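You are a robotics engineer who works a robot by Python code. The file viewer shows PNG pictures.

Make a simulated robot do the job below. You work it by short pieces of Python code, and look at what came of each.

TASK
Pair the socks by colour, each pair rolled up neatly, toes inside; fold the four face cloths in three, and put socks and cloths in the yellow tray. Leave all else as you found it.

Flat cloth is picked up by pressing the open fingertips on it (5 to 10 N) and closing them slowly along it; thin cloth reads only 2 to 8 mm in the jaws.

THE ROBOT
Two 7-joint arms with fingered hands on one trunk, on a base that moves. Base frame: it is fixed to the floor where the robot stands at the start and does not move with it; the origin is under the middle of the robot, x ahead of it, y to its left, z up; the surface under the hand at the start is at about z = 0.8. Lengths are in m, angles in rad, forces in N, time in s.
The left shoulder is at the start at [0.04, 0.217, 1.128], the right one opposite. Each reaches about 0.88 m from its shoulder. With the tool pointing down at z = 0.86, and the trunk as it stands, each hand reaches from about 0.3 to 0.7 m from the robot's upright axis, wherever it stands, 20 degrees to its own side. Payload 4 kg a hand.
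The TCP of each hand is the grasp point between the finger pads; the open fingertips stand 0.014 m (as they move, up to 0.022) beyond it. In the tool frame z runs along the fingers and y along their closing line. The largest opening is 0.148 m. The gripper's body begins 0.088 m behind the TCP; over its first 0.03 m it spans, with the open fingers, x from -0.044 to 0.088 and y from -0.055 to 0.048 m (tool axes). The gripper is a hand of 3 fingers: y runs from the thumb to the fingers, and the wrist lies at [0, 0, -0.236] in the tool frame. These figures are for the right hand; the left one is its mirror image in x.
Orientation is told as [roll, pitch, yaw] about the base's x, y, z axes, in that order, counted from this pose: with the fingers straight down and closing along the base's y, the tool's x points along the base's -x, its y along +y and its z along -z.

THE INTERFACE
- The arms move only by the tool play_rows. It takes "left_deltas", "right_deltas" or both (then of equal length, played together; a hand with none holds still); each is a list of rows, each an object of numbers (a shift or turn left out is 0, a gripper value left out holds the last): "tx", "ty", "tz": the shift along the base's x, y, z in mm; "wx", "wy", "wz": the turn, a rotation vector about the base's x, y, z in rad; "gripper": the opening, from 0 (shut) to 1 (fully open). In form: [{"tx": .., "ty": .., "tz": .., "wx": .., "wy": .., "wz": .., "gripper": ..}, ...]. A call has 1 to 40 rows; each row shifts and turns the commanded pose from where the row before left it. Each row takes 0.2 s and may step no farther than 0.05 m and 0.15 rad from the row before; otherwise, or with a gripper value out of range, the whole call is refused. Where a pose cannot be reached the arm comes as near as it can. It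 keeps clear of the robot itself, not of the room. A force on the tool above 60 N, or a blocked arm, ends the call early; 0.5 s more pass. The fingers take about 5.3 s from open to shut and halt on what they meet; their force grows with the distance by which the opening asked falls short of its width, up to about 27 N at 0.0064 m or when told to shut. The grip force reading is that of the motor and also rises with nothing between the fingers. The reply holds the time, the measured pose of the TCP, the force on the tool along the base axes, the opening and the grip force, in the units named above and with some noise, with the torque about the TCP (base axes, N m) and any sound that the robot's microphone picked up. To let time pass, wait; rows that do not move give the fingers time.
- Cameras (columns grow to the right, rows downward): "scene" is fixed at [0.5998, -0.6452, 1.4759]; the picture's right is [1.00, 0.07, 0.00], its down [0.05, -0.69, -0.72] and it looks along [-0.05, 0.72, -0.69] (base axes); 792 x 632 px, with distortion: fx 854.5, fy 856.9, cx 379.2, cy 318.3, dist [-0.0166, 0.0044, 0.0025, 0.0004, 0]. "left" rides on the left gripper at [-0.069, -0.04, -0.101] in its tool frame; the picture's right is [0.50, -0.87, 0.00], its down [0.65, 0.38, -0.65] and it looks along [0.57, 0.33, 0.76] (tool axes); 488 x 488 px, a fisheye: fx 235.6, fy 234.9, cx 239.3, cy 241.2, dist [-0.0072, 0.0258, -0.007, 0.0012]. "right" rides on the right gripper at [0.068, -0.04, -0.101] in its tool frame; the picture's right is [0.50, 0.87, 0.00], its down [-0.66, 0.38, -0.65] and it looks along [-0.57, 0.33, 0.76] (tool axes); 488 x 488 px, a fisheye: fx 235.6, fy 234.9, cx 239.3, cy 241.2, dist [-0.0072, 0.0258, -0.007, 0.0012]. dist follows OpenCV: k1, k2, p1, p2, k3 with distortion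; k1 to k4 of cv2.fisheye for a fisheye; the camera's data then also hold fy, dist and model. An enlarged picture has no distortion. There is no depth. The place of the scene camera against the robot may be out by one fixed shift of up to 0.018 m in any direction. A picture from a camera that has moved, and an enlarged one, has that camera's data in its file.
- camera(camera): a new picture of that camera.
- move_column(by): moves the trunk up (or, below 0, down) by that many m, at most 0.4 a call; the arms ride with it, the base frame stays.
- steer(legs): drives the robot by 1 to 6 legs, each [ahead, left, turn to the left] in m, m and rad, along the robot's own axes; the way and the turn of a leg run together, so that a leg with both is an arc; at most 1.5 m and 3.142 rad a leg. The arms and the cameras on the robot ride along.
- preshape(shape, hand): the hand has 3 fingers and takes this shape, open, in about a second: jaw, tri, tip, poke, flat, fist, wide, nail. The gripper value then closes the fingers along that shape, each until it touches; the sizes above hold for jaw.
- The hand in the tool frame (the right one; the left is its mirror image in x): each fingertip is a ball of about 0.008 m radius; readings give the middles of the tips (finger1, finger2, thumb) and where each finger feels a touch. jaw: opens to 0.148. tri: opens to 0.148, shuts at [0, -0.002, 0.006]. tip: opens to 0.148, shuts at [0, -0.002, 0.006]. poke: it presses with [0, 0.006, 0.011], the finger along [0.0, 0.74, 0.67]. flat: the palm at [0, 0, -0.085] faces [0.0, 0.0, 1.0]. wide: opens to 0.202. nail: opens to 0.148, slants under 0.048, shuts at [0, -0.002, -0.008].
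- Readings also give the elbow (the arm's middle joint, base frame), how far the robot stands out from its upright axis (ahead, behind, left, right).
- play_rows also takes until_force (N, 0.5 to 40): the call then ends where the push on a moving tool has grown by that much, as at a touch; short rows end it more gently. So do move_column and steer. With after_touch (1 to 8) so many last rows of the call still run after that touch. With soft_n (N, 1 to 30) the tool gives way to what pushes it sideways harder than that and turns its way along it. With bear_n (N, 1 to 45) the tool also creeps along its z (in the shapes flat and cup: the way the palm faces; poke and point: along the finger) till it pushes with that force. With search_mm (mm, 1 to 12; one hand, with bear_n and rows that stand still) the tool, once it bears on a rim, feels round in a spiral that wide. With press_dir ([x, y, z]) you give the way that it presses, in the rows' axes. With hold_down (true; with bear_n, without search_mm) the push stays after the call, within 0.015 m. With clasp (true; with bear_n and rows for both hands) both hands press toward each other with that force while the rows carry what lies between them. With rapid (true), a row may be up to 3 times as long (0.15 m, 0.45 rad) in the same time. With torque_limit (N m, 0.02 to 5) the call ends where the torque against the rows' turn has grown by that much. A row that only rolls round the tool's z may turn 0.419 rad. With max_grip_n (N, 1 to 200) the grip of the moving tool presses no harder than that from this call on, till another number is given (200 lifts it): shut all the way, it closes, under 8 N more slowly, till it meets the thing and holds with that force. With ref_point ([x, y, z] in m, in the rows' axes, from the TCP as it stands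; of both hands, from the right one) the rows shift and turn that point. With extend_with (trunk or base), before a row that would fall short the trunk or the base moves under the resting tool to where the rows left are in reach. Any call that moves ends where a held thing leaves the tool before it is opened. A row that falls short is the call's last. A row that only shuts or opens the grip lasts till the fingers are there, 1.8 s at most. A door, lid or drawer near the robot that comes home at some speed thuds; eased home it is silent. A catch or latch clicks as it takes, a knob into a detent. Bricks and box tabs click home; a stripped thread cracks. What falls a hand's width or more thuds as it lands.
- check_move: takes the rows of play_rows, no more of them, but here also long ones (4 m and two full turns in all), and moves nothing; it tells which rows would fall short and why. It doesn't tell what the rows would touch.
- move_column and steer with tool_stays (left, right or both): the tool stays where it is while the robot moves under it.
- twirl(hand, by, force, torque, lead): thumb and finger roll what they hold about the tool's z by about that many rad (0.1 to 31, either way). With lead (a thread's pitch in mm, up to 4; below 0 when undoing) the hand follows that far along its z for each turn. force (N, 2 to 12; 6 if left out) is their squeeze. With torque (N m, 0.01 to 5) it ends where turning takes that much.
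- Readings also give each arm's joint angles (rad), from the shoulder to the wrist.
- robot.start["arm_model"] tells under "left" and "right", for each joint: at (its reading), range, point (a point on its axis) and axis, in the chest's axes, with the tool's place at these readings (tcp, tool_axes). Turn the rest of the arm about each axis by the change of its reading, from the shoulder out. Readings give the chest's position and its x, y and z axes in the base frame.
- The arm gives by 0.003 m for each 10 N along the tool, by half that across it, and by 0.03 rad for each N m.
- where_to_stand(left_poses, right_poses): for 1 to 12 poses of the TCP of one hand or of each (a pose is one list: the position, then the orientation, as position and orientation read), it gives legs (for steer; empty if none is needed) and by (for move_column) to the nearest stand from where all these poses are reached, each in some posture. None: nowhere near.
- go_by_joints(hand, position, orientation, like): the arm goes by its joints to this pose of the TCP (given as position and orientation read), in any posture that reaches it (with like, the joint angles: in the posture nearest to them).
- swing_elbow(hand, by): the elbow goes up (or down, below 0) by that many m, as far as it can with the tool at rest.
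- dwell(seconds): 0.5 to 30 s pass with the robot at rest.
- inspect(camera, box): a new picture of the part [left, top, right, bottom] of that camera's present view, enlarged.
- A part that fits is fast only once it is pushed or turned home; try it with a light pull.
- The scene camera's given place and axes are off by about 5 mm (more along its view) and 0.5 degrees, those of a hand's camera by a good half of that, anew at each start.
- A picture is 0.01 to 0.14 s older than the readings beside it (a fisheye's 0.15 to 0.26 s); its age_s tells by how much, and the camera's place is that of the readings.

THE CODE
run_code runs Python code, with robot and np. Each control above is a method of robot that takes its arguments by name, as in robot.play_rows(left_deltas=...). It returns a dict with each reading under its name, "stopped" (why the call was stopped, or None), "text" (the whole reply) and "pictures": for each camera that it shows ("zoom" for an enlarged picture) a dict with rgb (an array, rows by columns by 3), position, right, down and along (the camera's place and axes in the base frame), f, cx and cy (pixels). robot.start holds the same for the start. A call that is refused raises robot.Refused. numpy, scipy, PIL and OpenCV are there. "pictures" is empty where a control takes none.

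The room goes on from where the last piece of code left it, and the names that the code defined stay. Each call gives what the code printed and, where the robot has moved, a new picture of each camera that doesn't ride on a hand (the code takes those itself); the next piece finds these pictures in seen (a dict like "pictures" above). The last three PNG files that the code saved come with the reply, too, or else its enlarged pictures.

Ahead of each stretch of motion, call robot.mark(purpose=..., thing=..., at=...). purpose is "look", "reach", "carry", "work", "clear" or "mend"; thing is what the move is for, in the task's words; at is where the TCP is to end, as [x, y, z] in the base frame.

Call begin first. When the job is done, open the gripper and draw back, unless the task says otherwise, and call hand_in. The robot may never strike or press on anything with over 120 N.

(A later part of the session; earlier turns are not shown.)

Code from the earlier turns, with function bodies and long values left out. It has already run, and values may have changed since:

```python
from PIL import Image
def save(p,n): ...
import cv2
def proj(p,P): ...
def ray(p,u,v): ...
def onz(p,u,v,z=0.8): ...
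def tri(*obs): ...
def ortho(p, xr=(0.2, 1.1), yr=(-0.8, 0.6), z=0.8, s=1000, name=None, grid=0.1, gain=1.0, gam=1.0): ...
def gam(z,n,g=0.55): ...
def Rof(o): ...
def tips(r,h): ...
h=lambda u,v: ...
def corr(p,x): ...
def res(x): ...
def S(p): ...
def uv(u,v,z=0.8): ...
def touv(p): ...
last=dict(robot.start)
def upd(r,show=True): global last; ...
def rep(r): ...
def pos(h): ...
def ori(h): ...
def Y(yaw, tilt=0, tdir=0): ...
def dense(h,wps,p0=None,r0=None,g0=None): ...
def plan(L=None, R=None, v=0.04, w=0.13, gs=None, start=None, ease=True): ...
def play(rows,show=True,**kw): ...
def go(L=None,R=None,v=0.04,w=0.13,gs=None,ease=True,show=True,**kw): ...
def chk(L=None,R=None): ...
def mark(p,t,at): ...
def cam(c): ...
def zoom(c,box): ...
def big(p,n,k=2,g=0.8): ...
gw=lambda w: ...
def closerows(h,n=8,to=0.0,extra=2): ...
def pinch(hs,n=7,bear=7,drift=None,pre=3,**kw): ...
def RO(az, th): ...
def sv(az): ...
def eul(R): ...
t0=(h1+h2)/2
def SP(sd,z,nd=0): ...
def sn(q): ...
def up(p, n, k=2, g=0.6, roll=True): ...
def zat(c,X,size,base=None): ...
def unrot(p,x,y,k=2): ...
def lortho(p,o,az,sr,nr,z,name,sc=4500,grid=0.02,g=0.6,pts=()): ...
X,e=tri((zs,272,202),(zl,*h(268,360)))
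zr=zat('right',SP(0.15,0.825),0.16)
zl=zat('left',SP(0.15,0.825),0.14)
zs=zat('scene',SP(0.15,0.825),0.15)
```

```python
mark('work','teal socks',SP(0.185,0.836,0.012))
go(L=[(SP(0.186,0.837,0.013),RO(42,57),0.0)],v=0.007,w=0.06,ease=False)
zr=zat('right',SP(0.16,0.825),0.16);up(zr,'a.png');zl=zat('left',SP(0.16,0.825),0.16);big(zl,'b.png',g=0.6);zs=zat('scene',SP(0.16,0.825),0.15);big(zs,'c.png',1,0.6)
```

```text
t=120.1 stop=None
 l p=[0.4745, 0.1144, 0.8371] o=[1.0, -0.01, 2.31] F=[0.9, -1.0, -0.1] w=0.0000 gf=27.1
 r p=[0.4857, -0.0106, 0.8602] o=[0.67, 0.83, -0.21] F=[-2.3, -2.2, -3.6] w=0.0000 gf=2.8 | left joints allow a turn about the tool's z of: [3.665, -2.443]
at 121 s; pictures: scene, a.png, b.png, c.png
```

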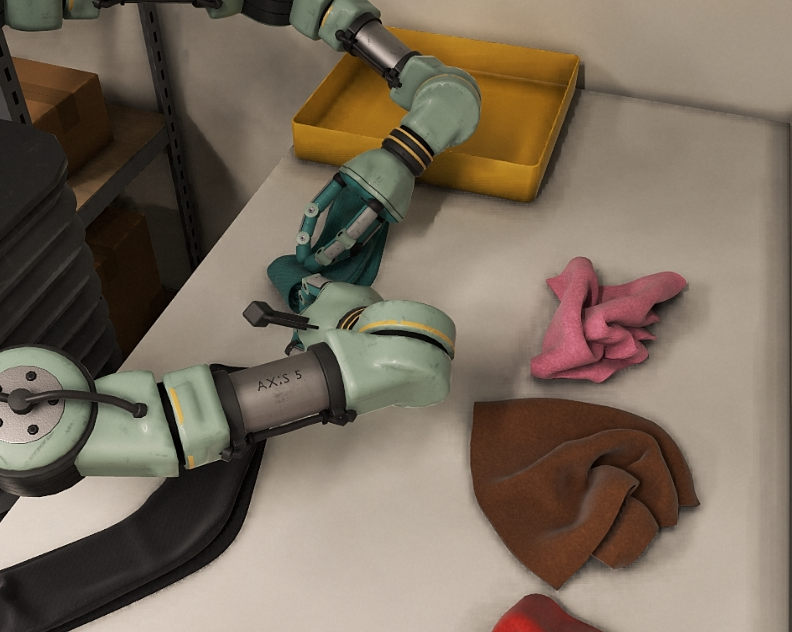

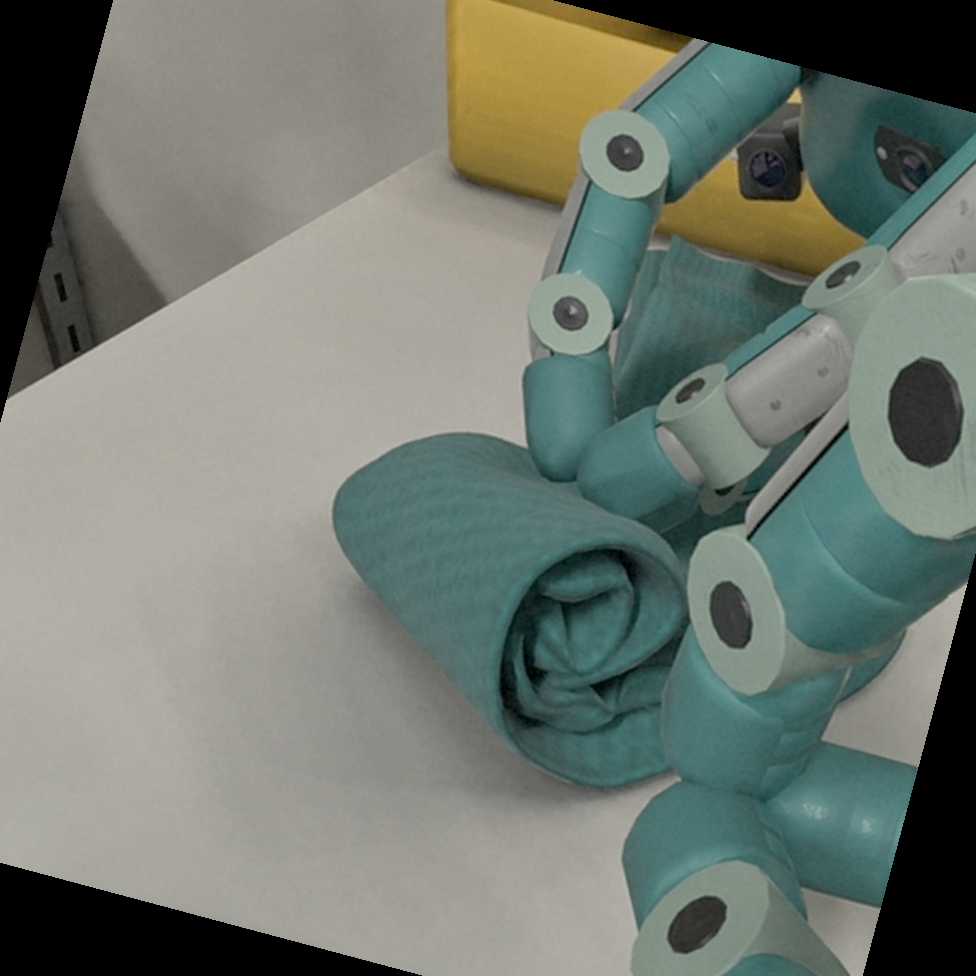

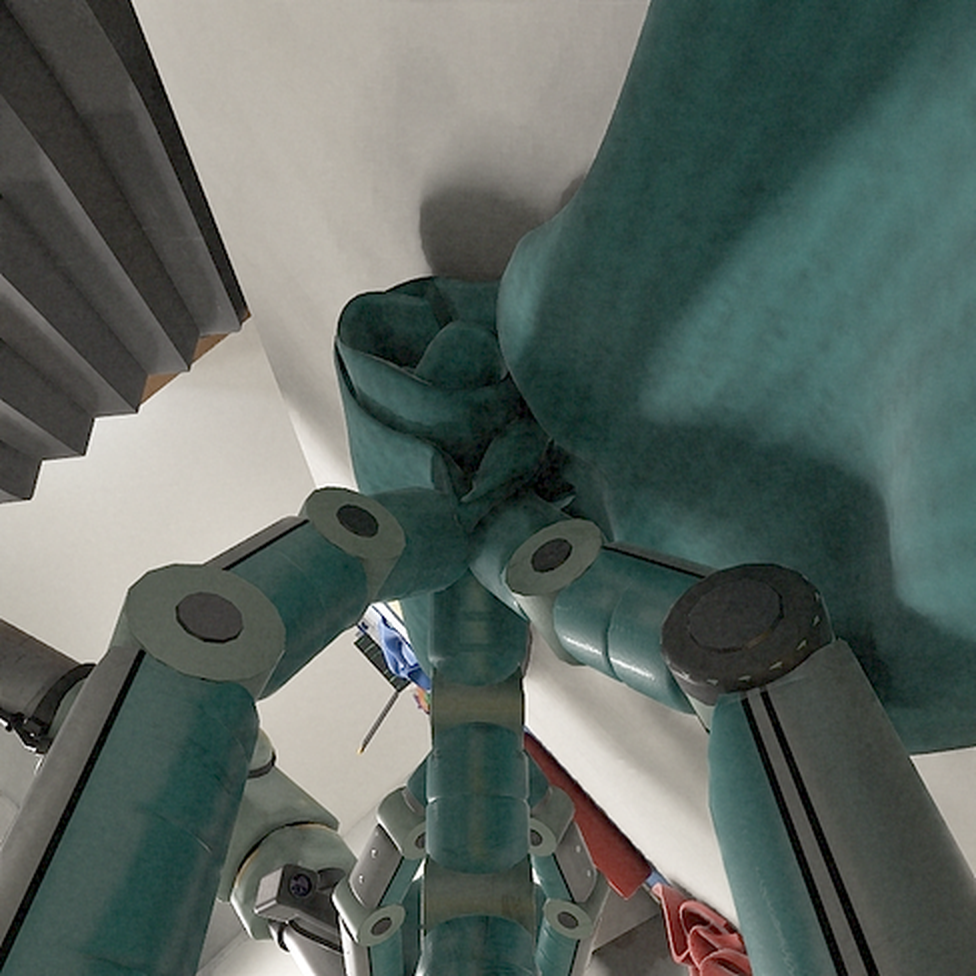

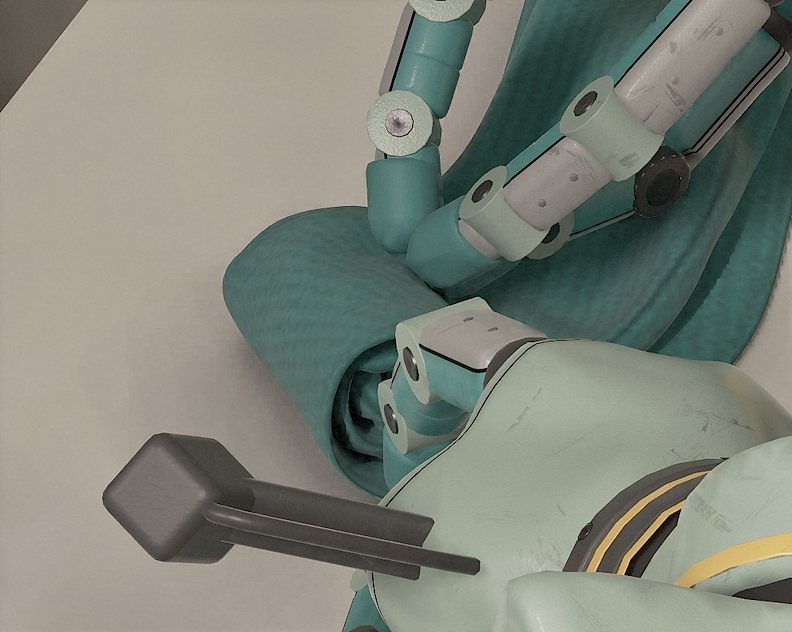

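```python
for a,b in [((385,340),(590,541)),((333,425),(500,680)),((222,285),(333,512))]:
    X,e=tri((zs,*a),(zr,*unrot(zr,*b)));print(sn(X),np.round(X,4),np.round(e,4))
print(sn(onz(zr,*unrot(zr,610,785),0.801)),onz(zr,*unrot(zr,610,785),0.801))
X,e=tri((zs,222,285),(zl,*h(338,335)));print(sn(X),X,e)
print([sn(t) for t in tips(last,'left')])
```

```text
[ 0.1428 -0.0377  0.8552] [0.4637 0.0486 0.8552] [0.0004 0.0004]
[ 0.1315 -0.0297  0.8266] [0.45   0.0497 0.8266] [0.0006 0.0006]
[0.1292 0.0354 0.8213] [0.4145 0.1044 0.8213] [0.0001 0.0001]
[ 0.1502 -0.0384  0.801 ] [0.47051266 0.05182237 0.801     ]
[0.1291 0.0376 0.821 ] [0.4132248  0.10616991 0.82102865] [np.float64(0.0014328318426755722), np.float64(0.0014328318426757483)]
[array([0.1737, 0.0187, 0.8377]), array([0.1798, 0.0066, 0.8372]), array([0.1831, 0.0127, 0.8267])]
at 121 s; pictures: none, as the robot has not moved
```

```python
def AP(c,az,ds=0,dn=0,z=0.8): return np.array([c[0],c[1],z])+ds*sv(az)+dn*sv(az+90)
def HRz(az): return Y(az-60,58,az-90)
C=SP(0.152,0.8,0.005);az=38
mark('work','teal socks',AP(C,az,-0.002,-0.030,0.848))
go(R=[(AP(C,az,-0.004,-0.055,0.876),HRz(az)),(AP(C,az,-0.003,-0.033,0.868),),(AP(C,az,-0.002,-0.030,0.848),)],v=[0.02,0.012,0.008],show=False)
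mark('reach','teal socks',AP(C,az,-0.024,0.002,0.833))
P0=pos('left')
go(L=[(P0+0.004*sv(42)+[0,0,0.006],None,gw(0.018))],v=0.004,gs=0.05,ease=False,show=False)
go(L=[(P0+0.03*sv(50)+[0,0,0.02],RO(42,52)),(AP(C,az,0.015,0.02,0.905),RO(40,10),gw(0.036)),(AP(C,az,-0.035,0.01,0.882),RO(38,-30),gw(0.04))],v=0.02)
zr=zat('right',AP(C,az,0,0,0.825),0.16);up(zr,'a.png');zl=zat('left',AP(C,az,0.02,0,0.825),0.2);big(zl,'b.png',g=0.6)
lortho(zl,C,az,(-0.06,0.13),(-0.08,0.11),0.825,'c.png')
```

```text
t=128.5 stop=None
 l p=[0.4159, 0.0762, 0.883] o=[-0.52, -0.0, 2.23] F=[-0.4, 0.3, -0.9] w=0.0365 gf=0.0
 r p=[0.4654, 0.0639, 0.8486] o=[0.67, 0.82, -0.08] F=[-1.8, -1.6, -3.9] w=0.0000 gf=26.3 | left joints allow a turn about the tool's z of: [5.76, -1.047]
at 128 s; pictures: scene, a.png, b.png, c.png
```

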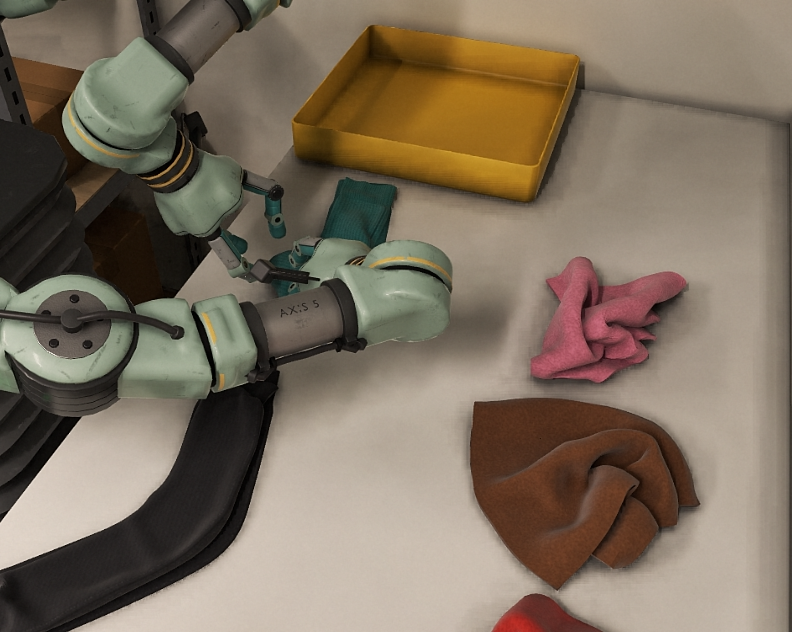

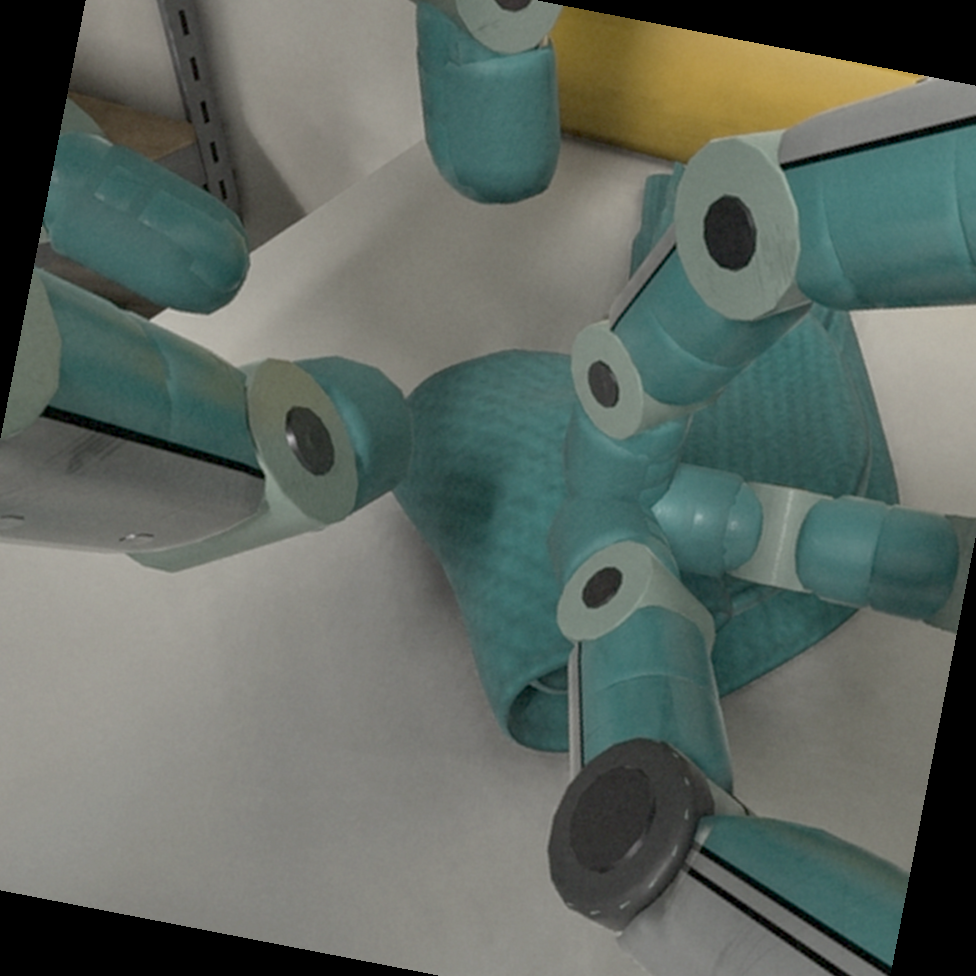

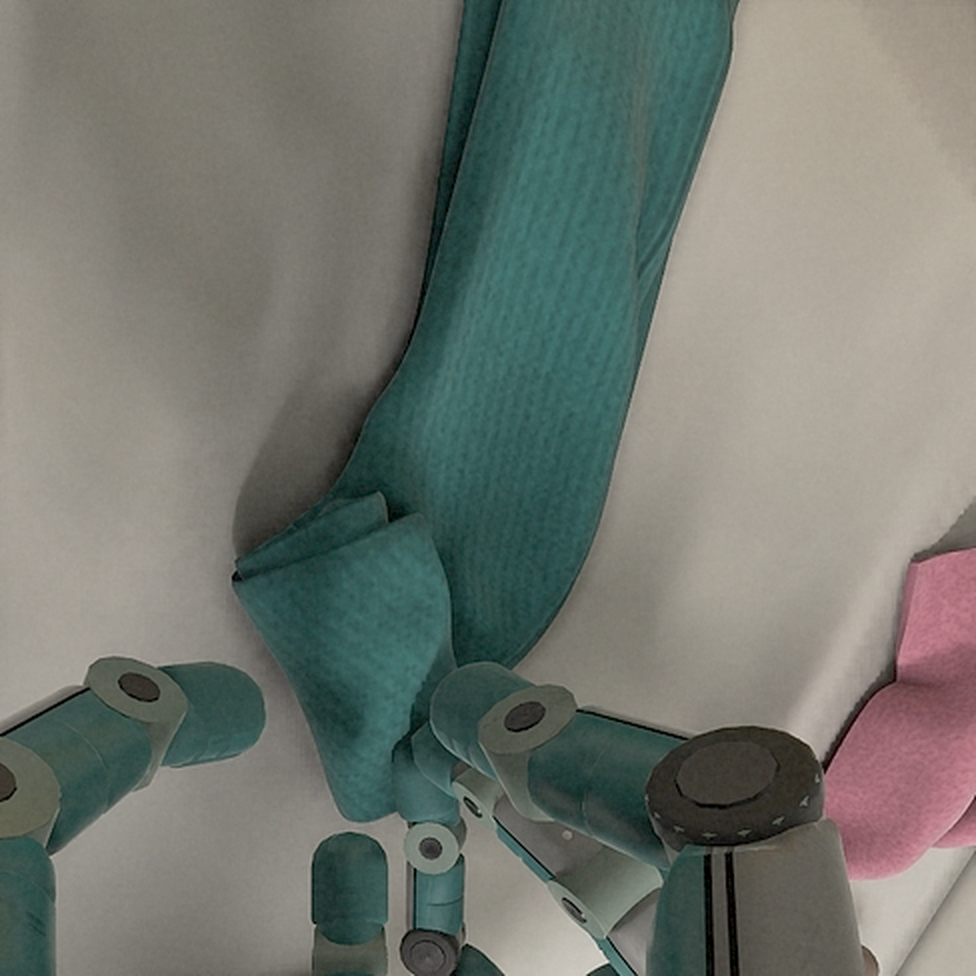

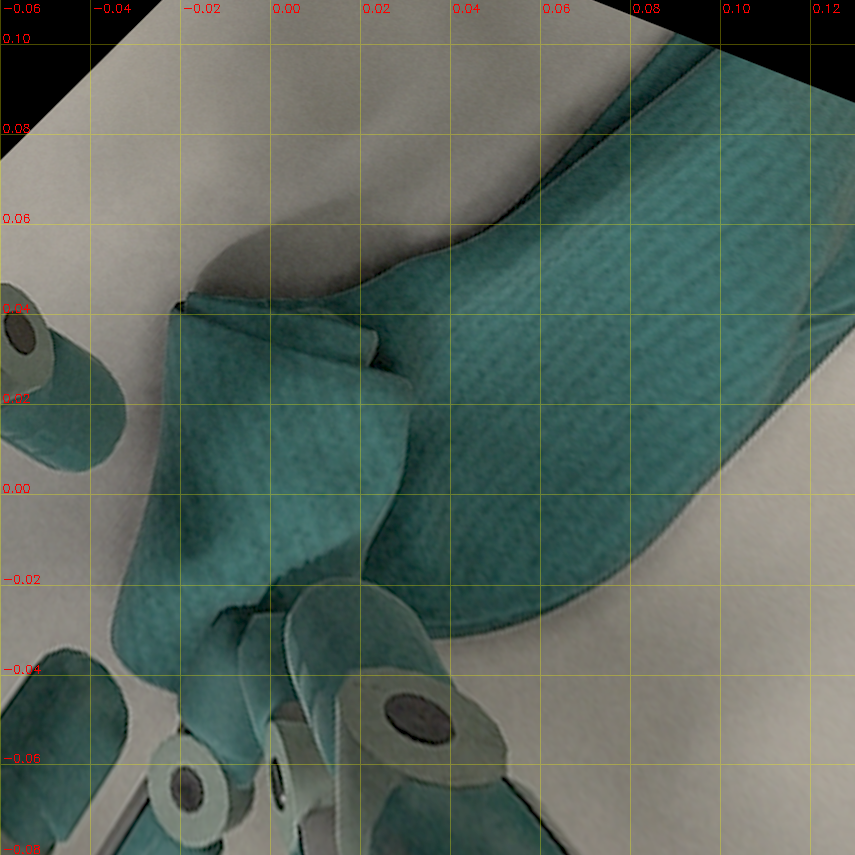

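```python
def rollgrip(C,az,rear,z=0.828,th=-50,dn=0.0,depth=0.015):
    mark('reach','socks',AP(C,az,rear+depth,dn,z-0.004))
    go(L=[(AP(C,az,rear-0.014,dn+0.003,z+0.022),RO(az,th+4),gw(0.04)),(AP(C,az,rear-0.002,dn,z),RO(az,th))],v=0.014,show=False)
    go(L=[(AP(C,az,rear+depth,dn,z-0.004),None,0.0)],v=0.003,gs=0.045,ease=False)
rollgrip(C,34,-0.027,z=0.829,dn=-0.002)
zl=zat('left',pos('left'),0.12);big(zl,'c.png',g=0.6)
mark('work','teal socks',[0.506,0.153,0.842])
C2=np.array([0.492,0.127,0.8])
go(R=[(AP(C,az,0.0,-0.04,0.868),),(AP(C2,55,-0.015,-0.10,0.875),HRz(55))],v=0.022,show=False)
go(L=[(AP(C,36,0.003,-0.003,0.85),RO(40,-10)),(AP(C,40,0.037,-0.002,0.86),RO(52,28)),(AP(C2,62,0.012,0,0.853),RO(62,52)),(AP(C2,64,0.028,0,0.842),RO(68,57))],v=0.013,w=0.13)
zr=zat('right',AP(C2,60,0,0,0.825),0.16);up(zr,'a.png');zs=zat('scene',AP(C2,60,0,0,0.825),0.2);big(zs,'b.png',1,0.6)
```

```text
t=132.1 stop=None
 l p=[0.4409, 0.0819, 0.8251] o=[-0.88, -0.0, 2.16] F=[-1.4, -0.2, -1.5] w=0.0188 gf=27.1
 r p=[0.4653, 0.0637, 0.8486] o=[0.67, 0.82, -0.08] F=[-1.6, -1.4, -3.3] w=0.0000 gf=27.2 | left joints allow a turn about the tool's z of: [5.585, -0.698]
t=138.2 stop=None
 l p=[0.5041, 0.1525, 0.8426] o=[1.0, 0.0, 2.76] F=[0.9, 0.0, 0.7] w=0.0115 gf=12.2
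 r p=[0.4817, 0.0594, 0.8689] o=[0.67, 0.82, -0.05] F=[-2.2, -1.4, -3.3] w=0.0025 gf=3.0 | left joints allow a turn about the tool's z of: [4.014, -2.094]
at 138 s; pictures: scene, c.png, a.png, b.png
```

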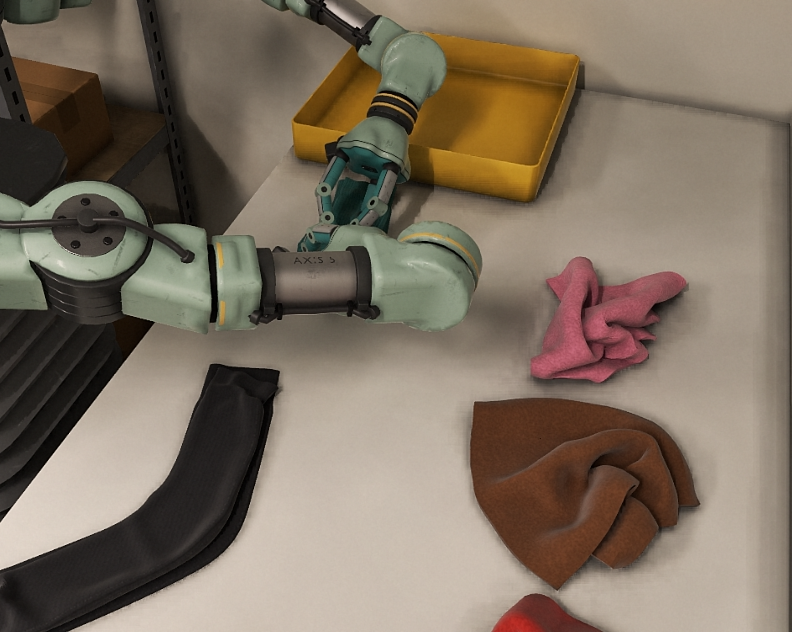

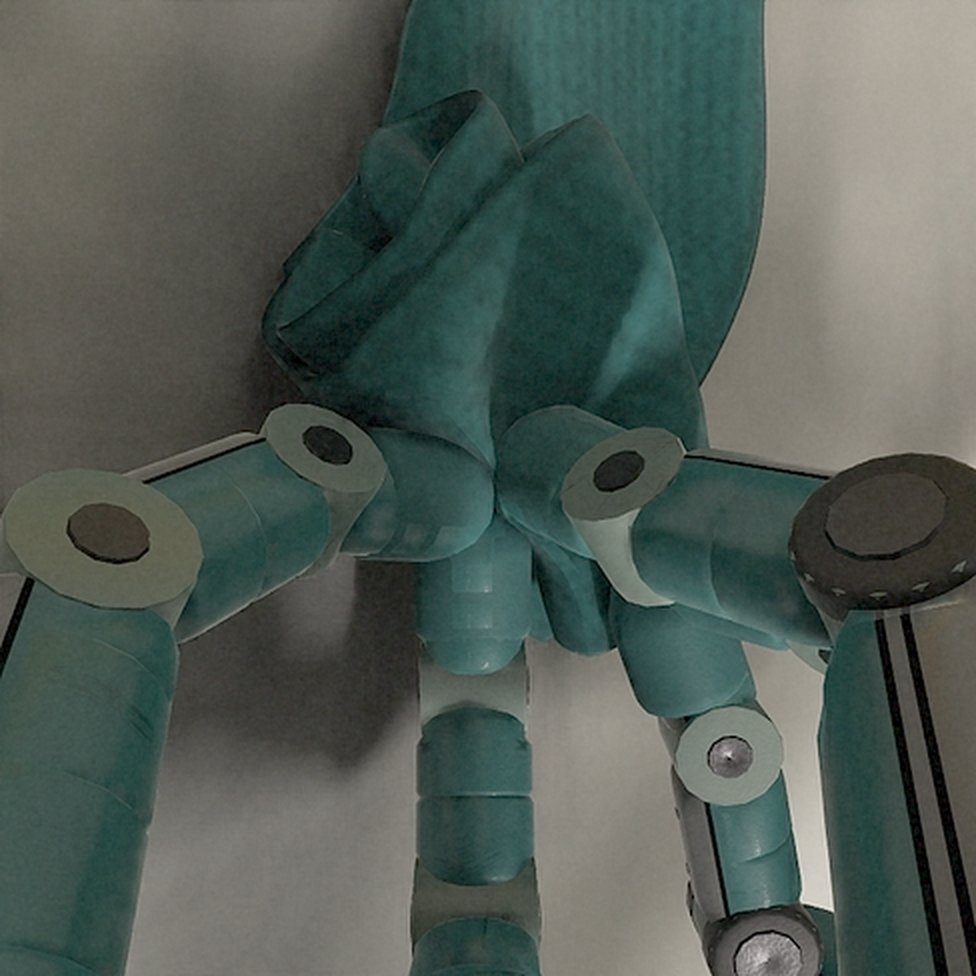

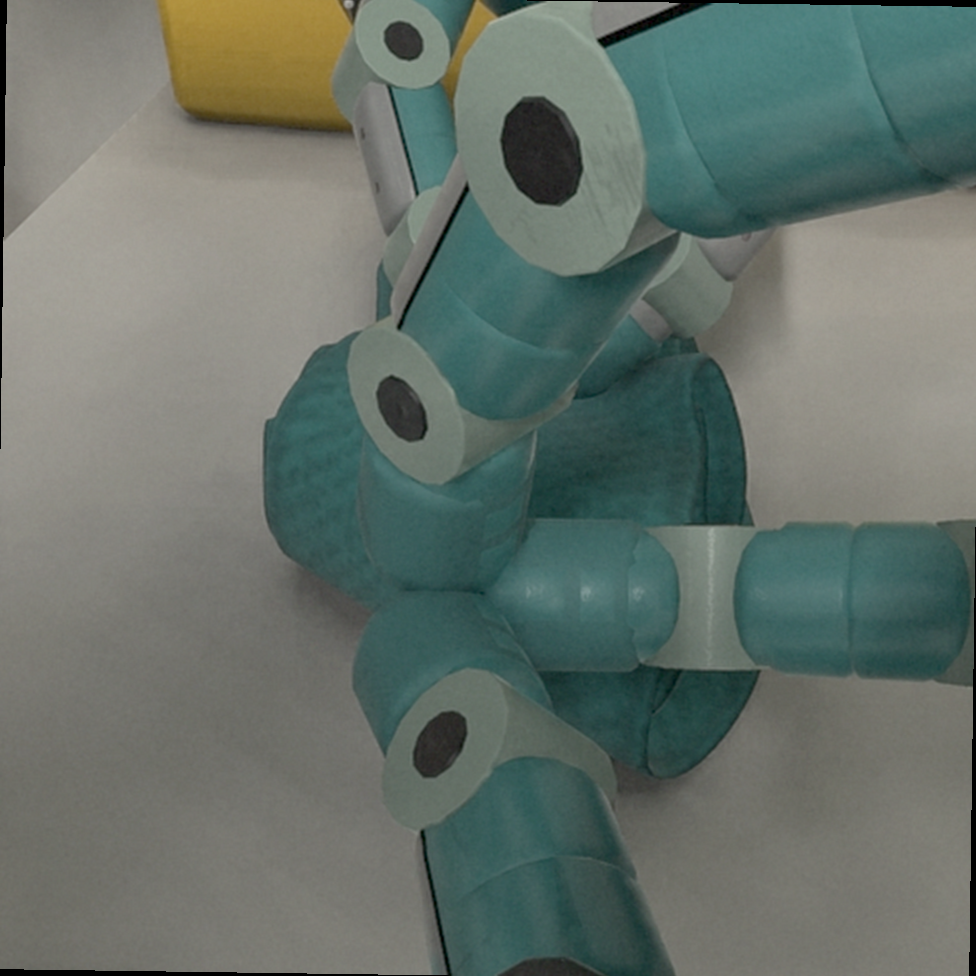

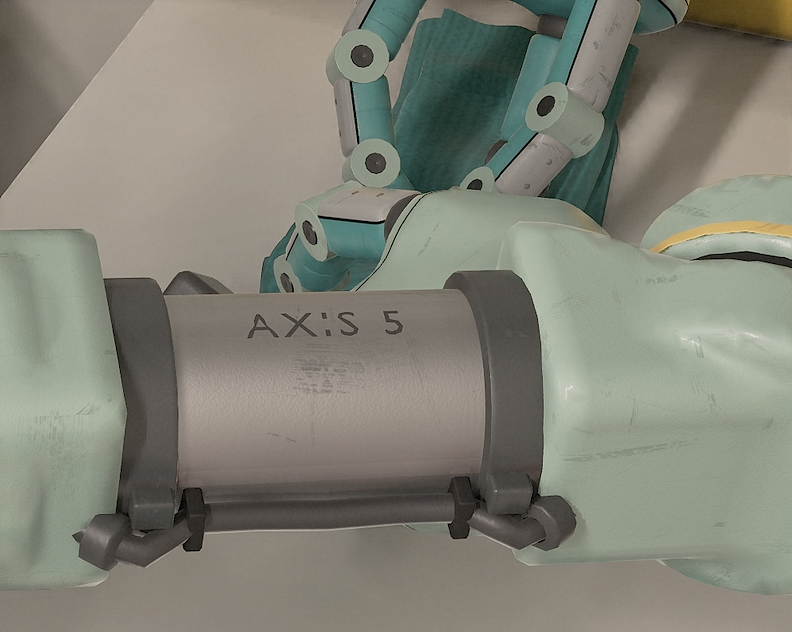

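```python
print(last['text'])
pr=cam('right');pl=cam('left');big(pl,'a.png',g=0.6)
lortho(zr,C2,64,(-0.07,0.08),(-0.08,0.08),0.828,'b.png')
zl=zat('left',AP(C2,64,0,0,0.825),0.14);big(zl,'c.png',g=0.6)
```

```text
time_s: 138.2
left_position: [0.5041, 0.1525, 0.8426]
left_orientation: [0.997, 0.004, 2.756]
left_force: [0.9, 0.0, 0.7]
left_moment: [0.09, -0.02, -0.13]
left_grip_width: 0.0115
left_gripper_force: 12.2
left_shape: jaw
left_fingertips: [[-0.0074, 0.0044, 0.0029], [0.0043, 0.0054, 0.0024], [-0.0004, -0.0104, 0.0032]]
left_joint angles: [1.171, 1.126, -1.489, 1.464, -1.08, 1.449, 1.012]
left_elbow: [0.34, 0.462, 1.06]
right_position: [0.4817, 0.0594, 0.8689]
right_orientation: [0.674, 0.824, -0.054]
right_force: [-2.2, -1.4, -3.3]
right_moment: [0.43, 0.05, -0.41]
right_grip_width: 0.0025
right_gripper_force: 3.0
right_shape: jaw
right_fingertips: [[0.0057, 0.0046, 0.005], [-0.0071, 0.0045, 0.0068], [0.0001, -0.0079, 0.0044]]
right_joint angles: [1.316, -0.363, -1.274, 0.195, -1.88, 2.267, 1.443]
right_elbow: [0.335, -0.15, 1.054]
left joints allow a turn about the tool's z of: [4.014, -2.094]
trunk travel left (down, up): [-0.3, 0.206]
robot x, y, heading: [-0.002, 0.0002, -0.255]
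stands out: [0.67, 0.28, 0.6, 0.28]
chest position: [0.0057, 0.0016, 1.1282]
chest axes: [[0.9669, -0.2552, -0.0046], [0.2552, 0.9669, -0.0026], [0.0051, 0.0013, 1.0]]
at 138 s; pictures: a.png, b.png, c.png
```

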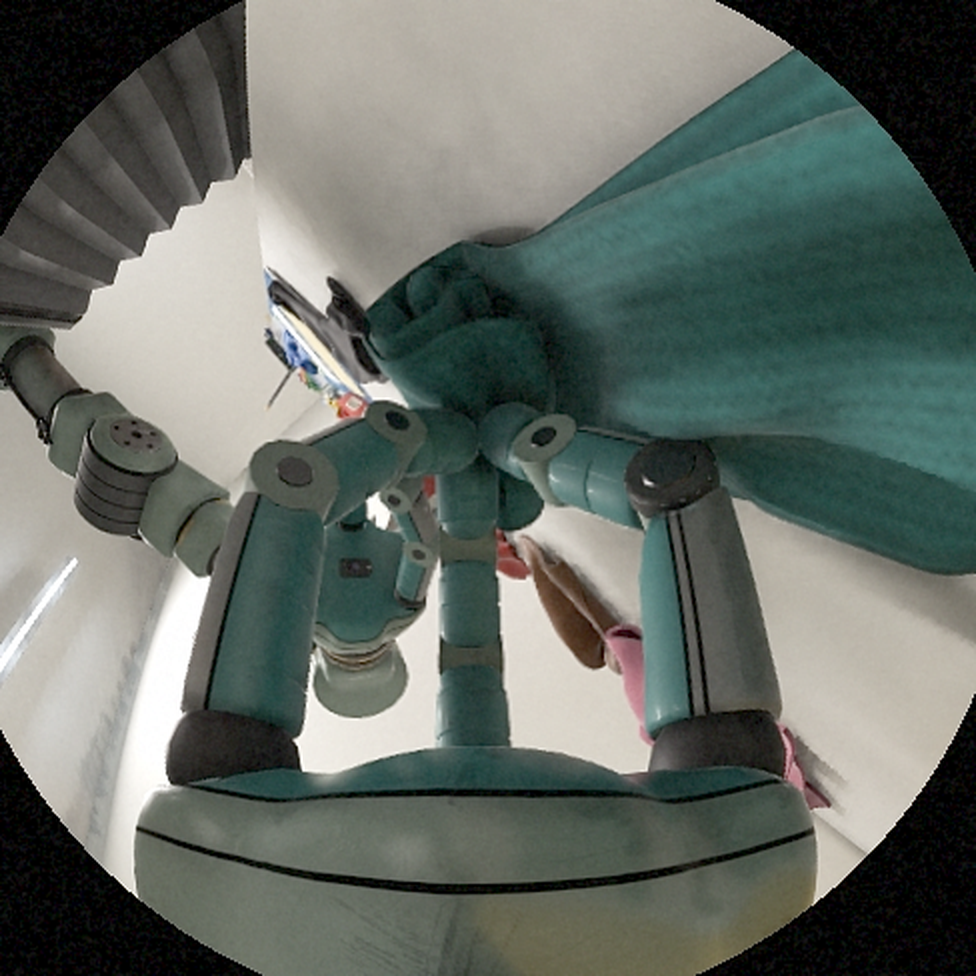

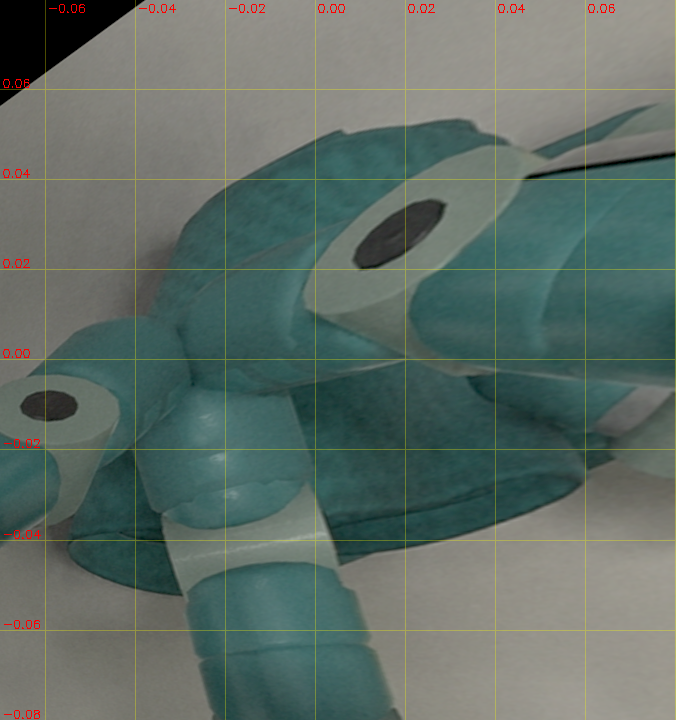

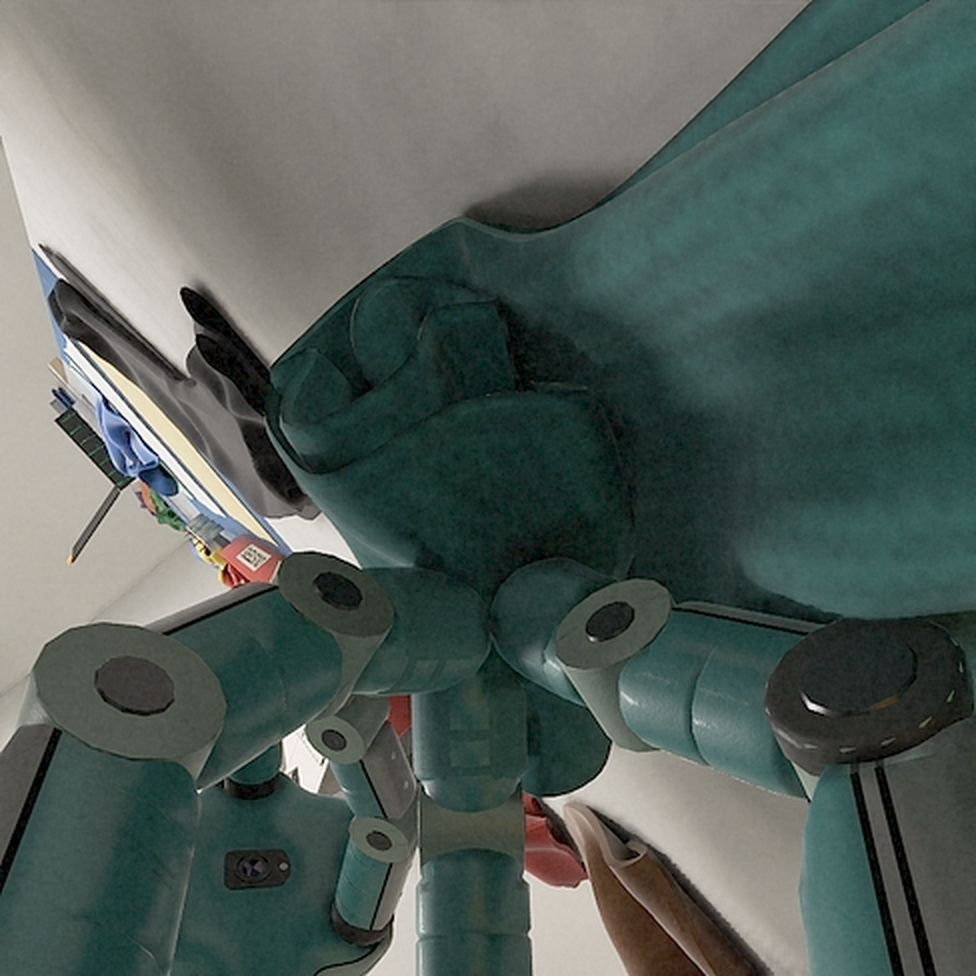

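```python
mark('work','teal socks',AP(C2,66,0.038,0,0.836))
go(L=[(AP(C2,66,0.038,0,0.836),RO(72,57))],R=[([0.483,0.066,0.835],)],v=0.009,ease=False)
P0=pos('left')
mark('reach','teal socks',AP(C2,66,-0.02,0,0.89))
go(L=[(P0+0.004*sv(72)+[0,0,0.006],None,gw(0.018))],v=0.004,gs=0.05,ease=False,show=False)
go(L=[(P0+0.028*sv(78)+[0,0,0.024],RO(72,50)),(AP(C2,66,0.03,0.01,0.91),RO(72,10),gw(0.04))],v=0.02)
zl=zat('left',AP(C2,66,0.03,0,0.825),0.24);big(zl,'b.png',g=0.6)
lortho(zl,C2,70,(-0.08,0.21),(-0.09,0.11),0.825,'c.png',sc=3500)
```

```text
t=139.4 stop=None
 l p=[0.5057, 0.1568, 0.8386] o=[1.0, -0.01, 2.79] F=[0.7, -0.4, 1.0] w=0.0115 gf=12.1
 r p=[0.4806, 0.0604, 0.8627] o=[0.69, 0.82, -0.05] F=[-2.1, -2.3, -2.7] w=0.0018 gf=3.5 | right hand out of reach, approached as far as the arm can: row 2 (row 2: the arm is stretched; short by 0.011 m and 0.0 rad) ; left joints allow a turn about the tool's z of: [4.014, -2.094] ; right joints allow a turn about the tool's z of: [1.571, -4.538]
t=143.2 stop=None
 l p=[0.4959, 0.1584, 0.9108] o=[0.16, 0.01, 2.83] F=[0.5, -0.4, 0.1] w=0.0393 gf=0.0
 r p=[0.4804, 0.0606, 0.8627] o=[0.69, 0.82, -0.05] F=[-1.8, -1.8, -2.9] w=0.0015 gf=2.8 | left joints allow a turn about the tool's z of: [4.887, -1.047]
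at 143 s; pictures: scene, b.png, c.png
```

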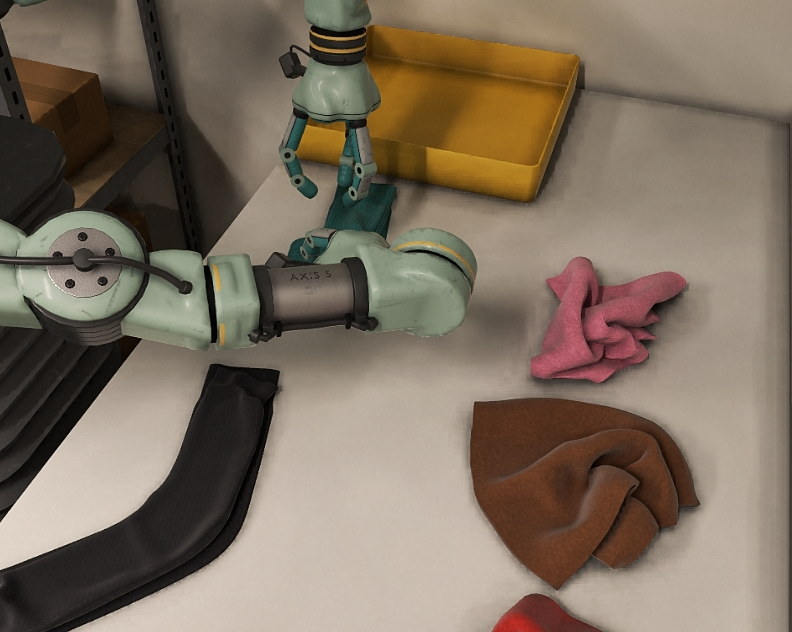

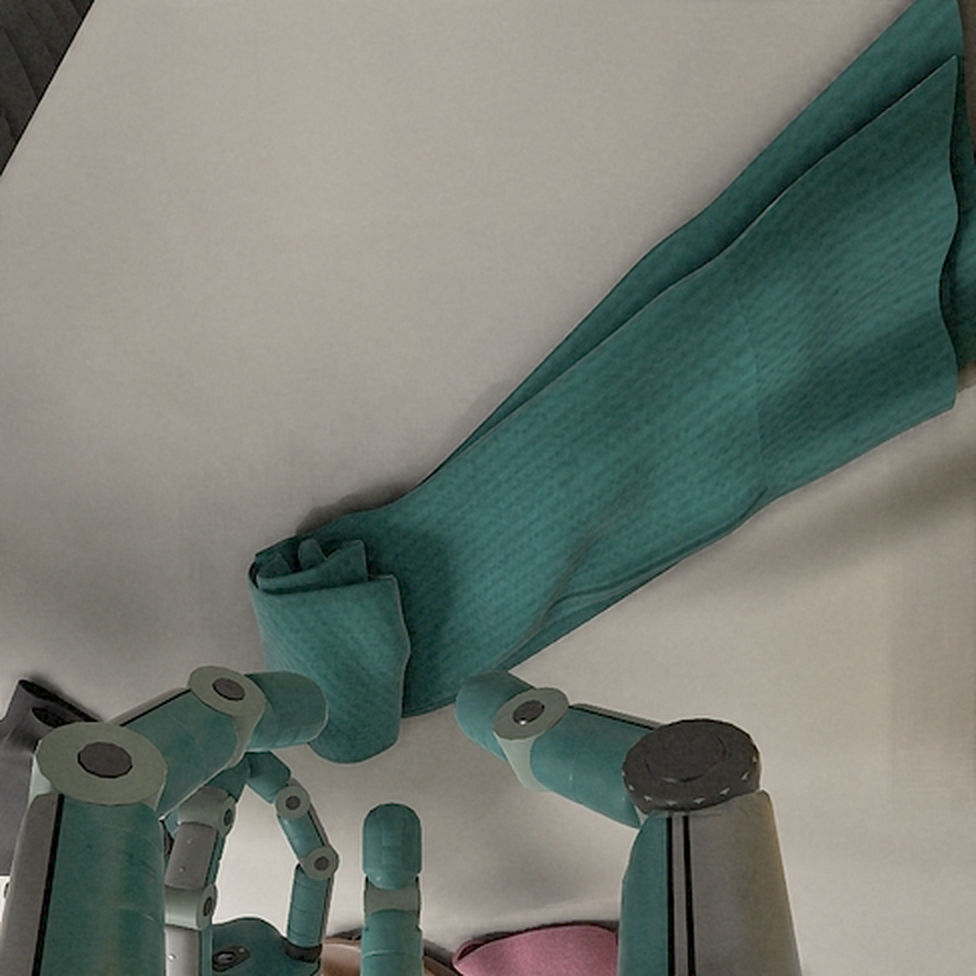

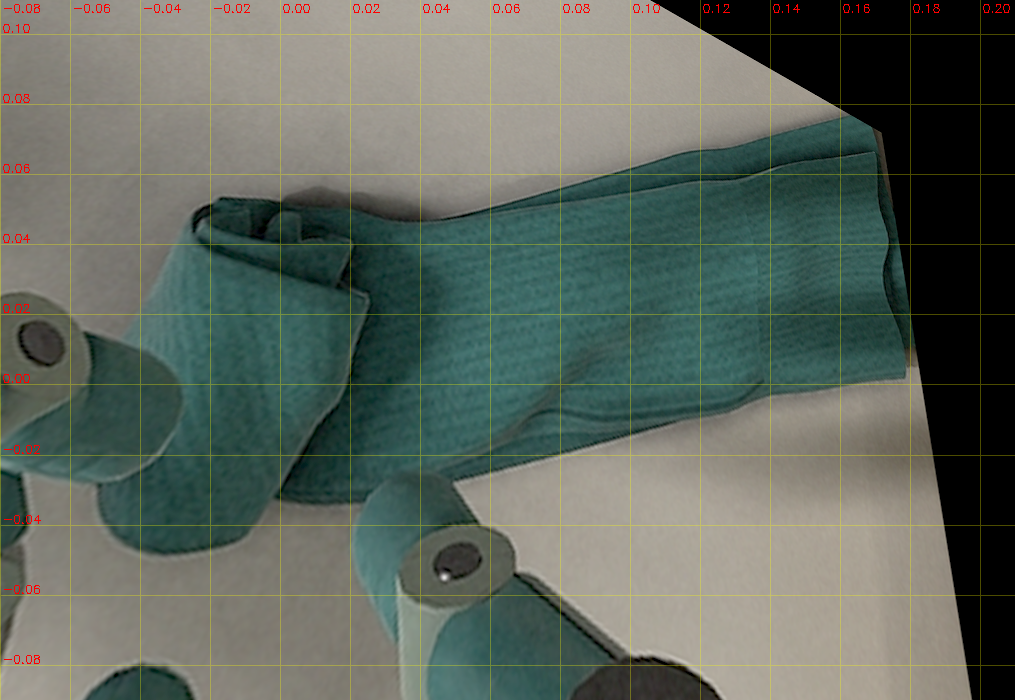

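```python
C=AP(C2,70,-0.016,0.0);az=53
mark('reach','teal socks',AP(C,az,-0.015,0,0.826))
go(R=[([0.47,-0.03,0.91],Y(-25,50,-65)),([0.45,-0.25,0.96],Y(-30,15,-65)),([0.45,-0.43,0.97],Y(-30),0.25)],
   L=[(None,),(AP(C,az,0.0,0.005,0.905),RO(62,-10)),(AP(C,az,-0.035,0,0.875),RO(az,-35))],v=0.045)
rollgrip(C,az,-0.028,z=0.831,th=-45,dn=-0.004)
big(zat('scene',AP(C,az,0,0,0.825),0.2),'a.png',1,0.6)
mark('work','teal socks',[0.511,0.205,0.84])
C2=np.array([0.507,0.172,0.8])
go(L=[(AP(C,56,0.003,-0.005,0.855),RO(60,-8)),(AP(C,62,0.037,-0.003,0.866),RO(74,28)),(AP(C2,84,0.012,0,0.858),RO(86,50)),(AP(C2,85,0.034,0,0.842),RO(92,56))],v=0.013,w=0.13)
big(zat('scene',AP(C2,85,0,0,0.825),0.2),'b.png',1,0.6);big(cam('left'),'c.png',g=0.6)
```

```text
t=147.3 stop=None
 l p=[0.465, 0.0835, 0.8744] o=[-0.61, -0.01, 2.5] F=[0.2, -0.7, -1.3] w=0.0393 gf=0.1
 r p=[0.4486, -0.4306, 0.9708] o=[0.0, 0.0, -0.52] F=[0.1, -1.3, -0.3] w=0.0356 gf=0.0 | left joints allow a turn about the tool's z of: [5.585, -1.047] ; right joints allow a turn about the tool's z of: [1.571, -4.887]
t=150.6 stop=None
 l p=[0.4824, 0.0992, 0.8269] o=[-0.79, 0.0, 2.49] F=[-0.8, -1.3, -1.2] w=0.0186 gf=27.3
 r p=[0.4479, -0.4306, 0.9708] o=[0.01, -0.0, -0.52] F=[0.5, -1.0, -0.4] w=0.0356 gf=0.0 | left joints allow a turn about the tool's z of: [5.585, -0.873]
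t=155.8 stop=None
 l p=[0.5108, 0.2084, 0.842] o=[0.98, 0.0, -3.11] F=[0.3, 0.8, 0.8] w=0.0174 gf=27.2
 r p=[0.4485, -0.4296, 0.9709] o=[0.01, -0.0, -0.52] F=[0.2, -0.4, -0.4] w=0.0356 gf=0.1 | left joints allow a turn about the tool's z of: [4.363, -1.745]
at 156 s; pictures: scene, a.png, b.png, c.png
```

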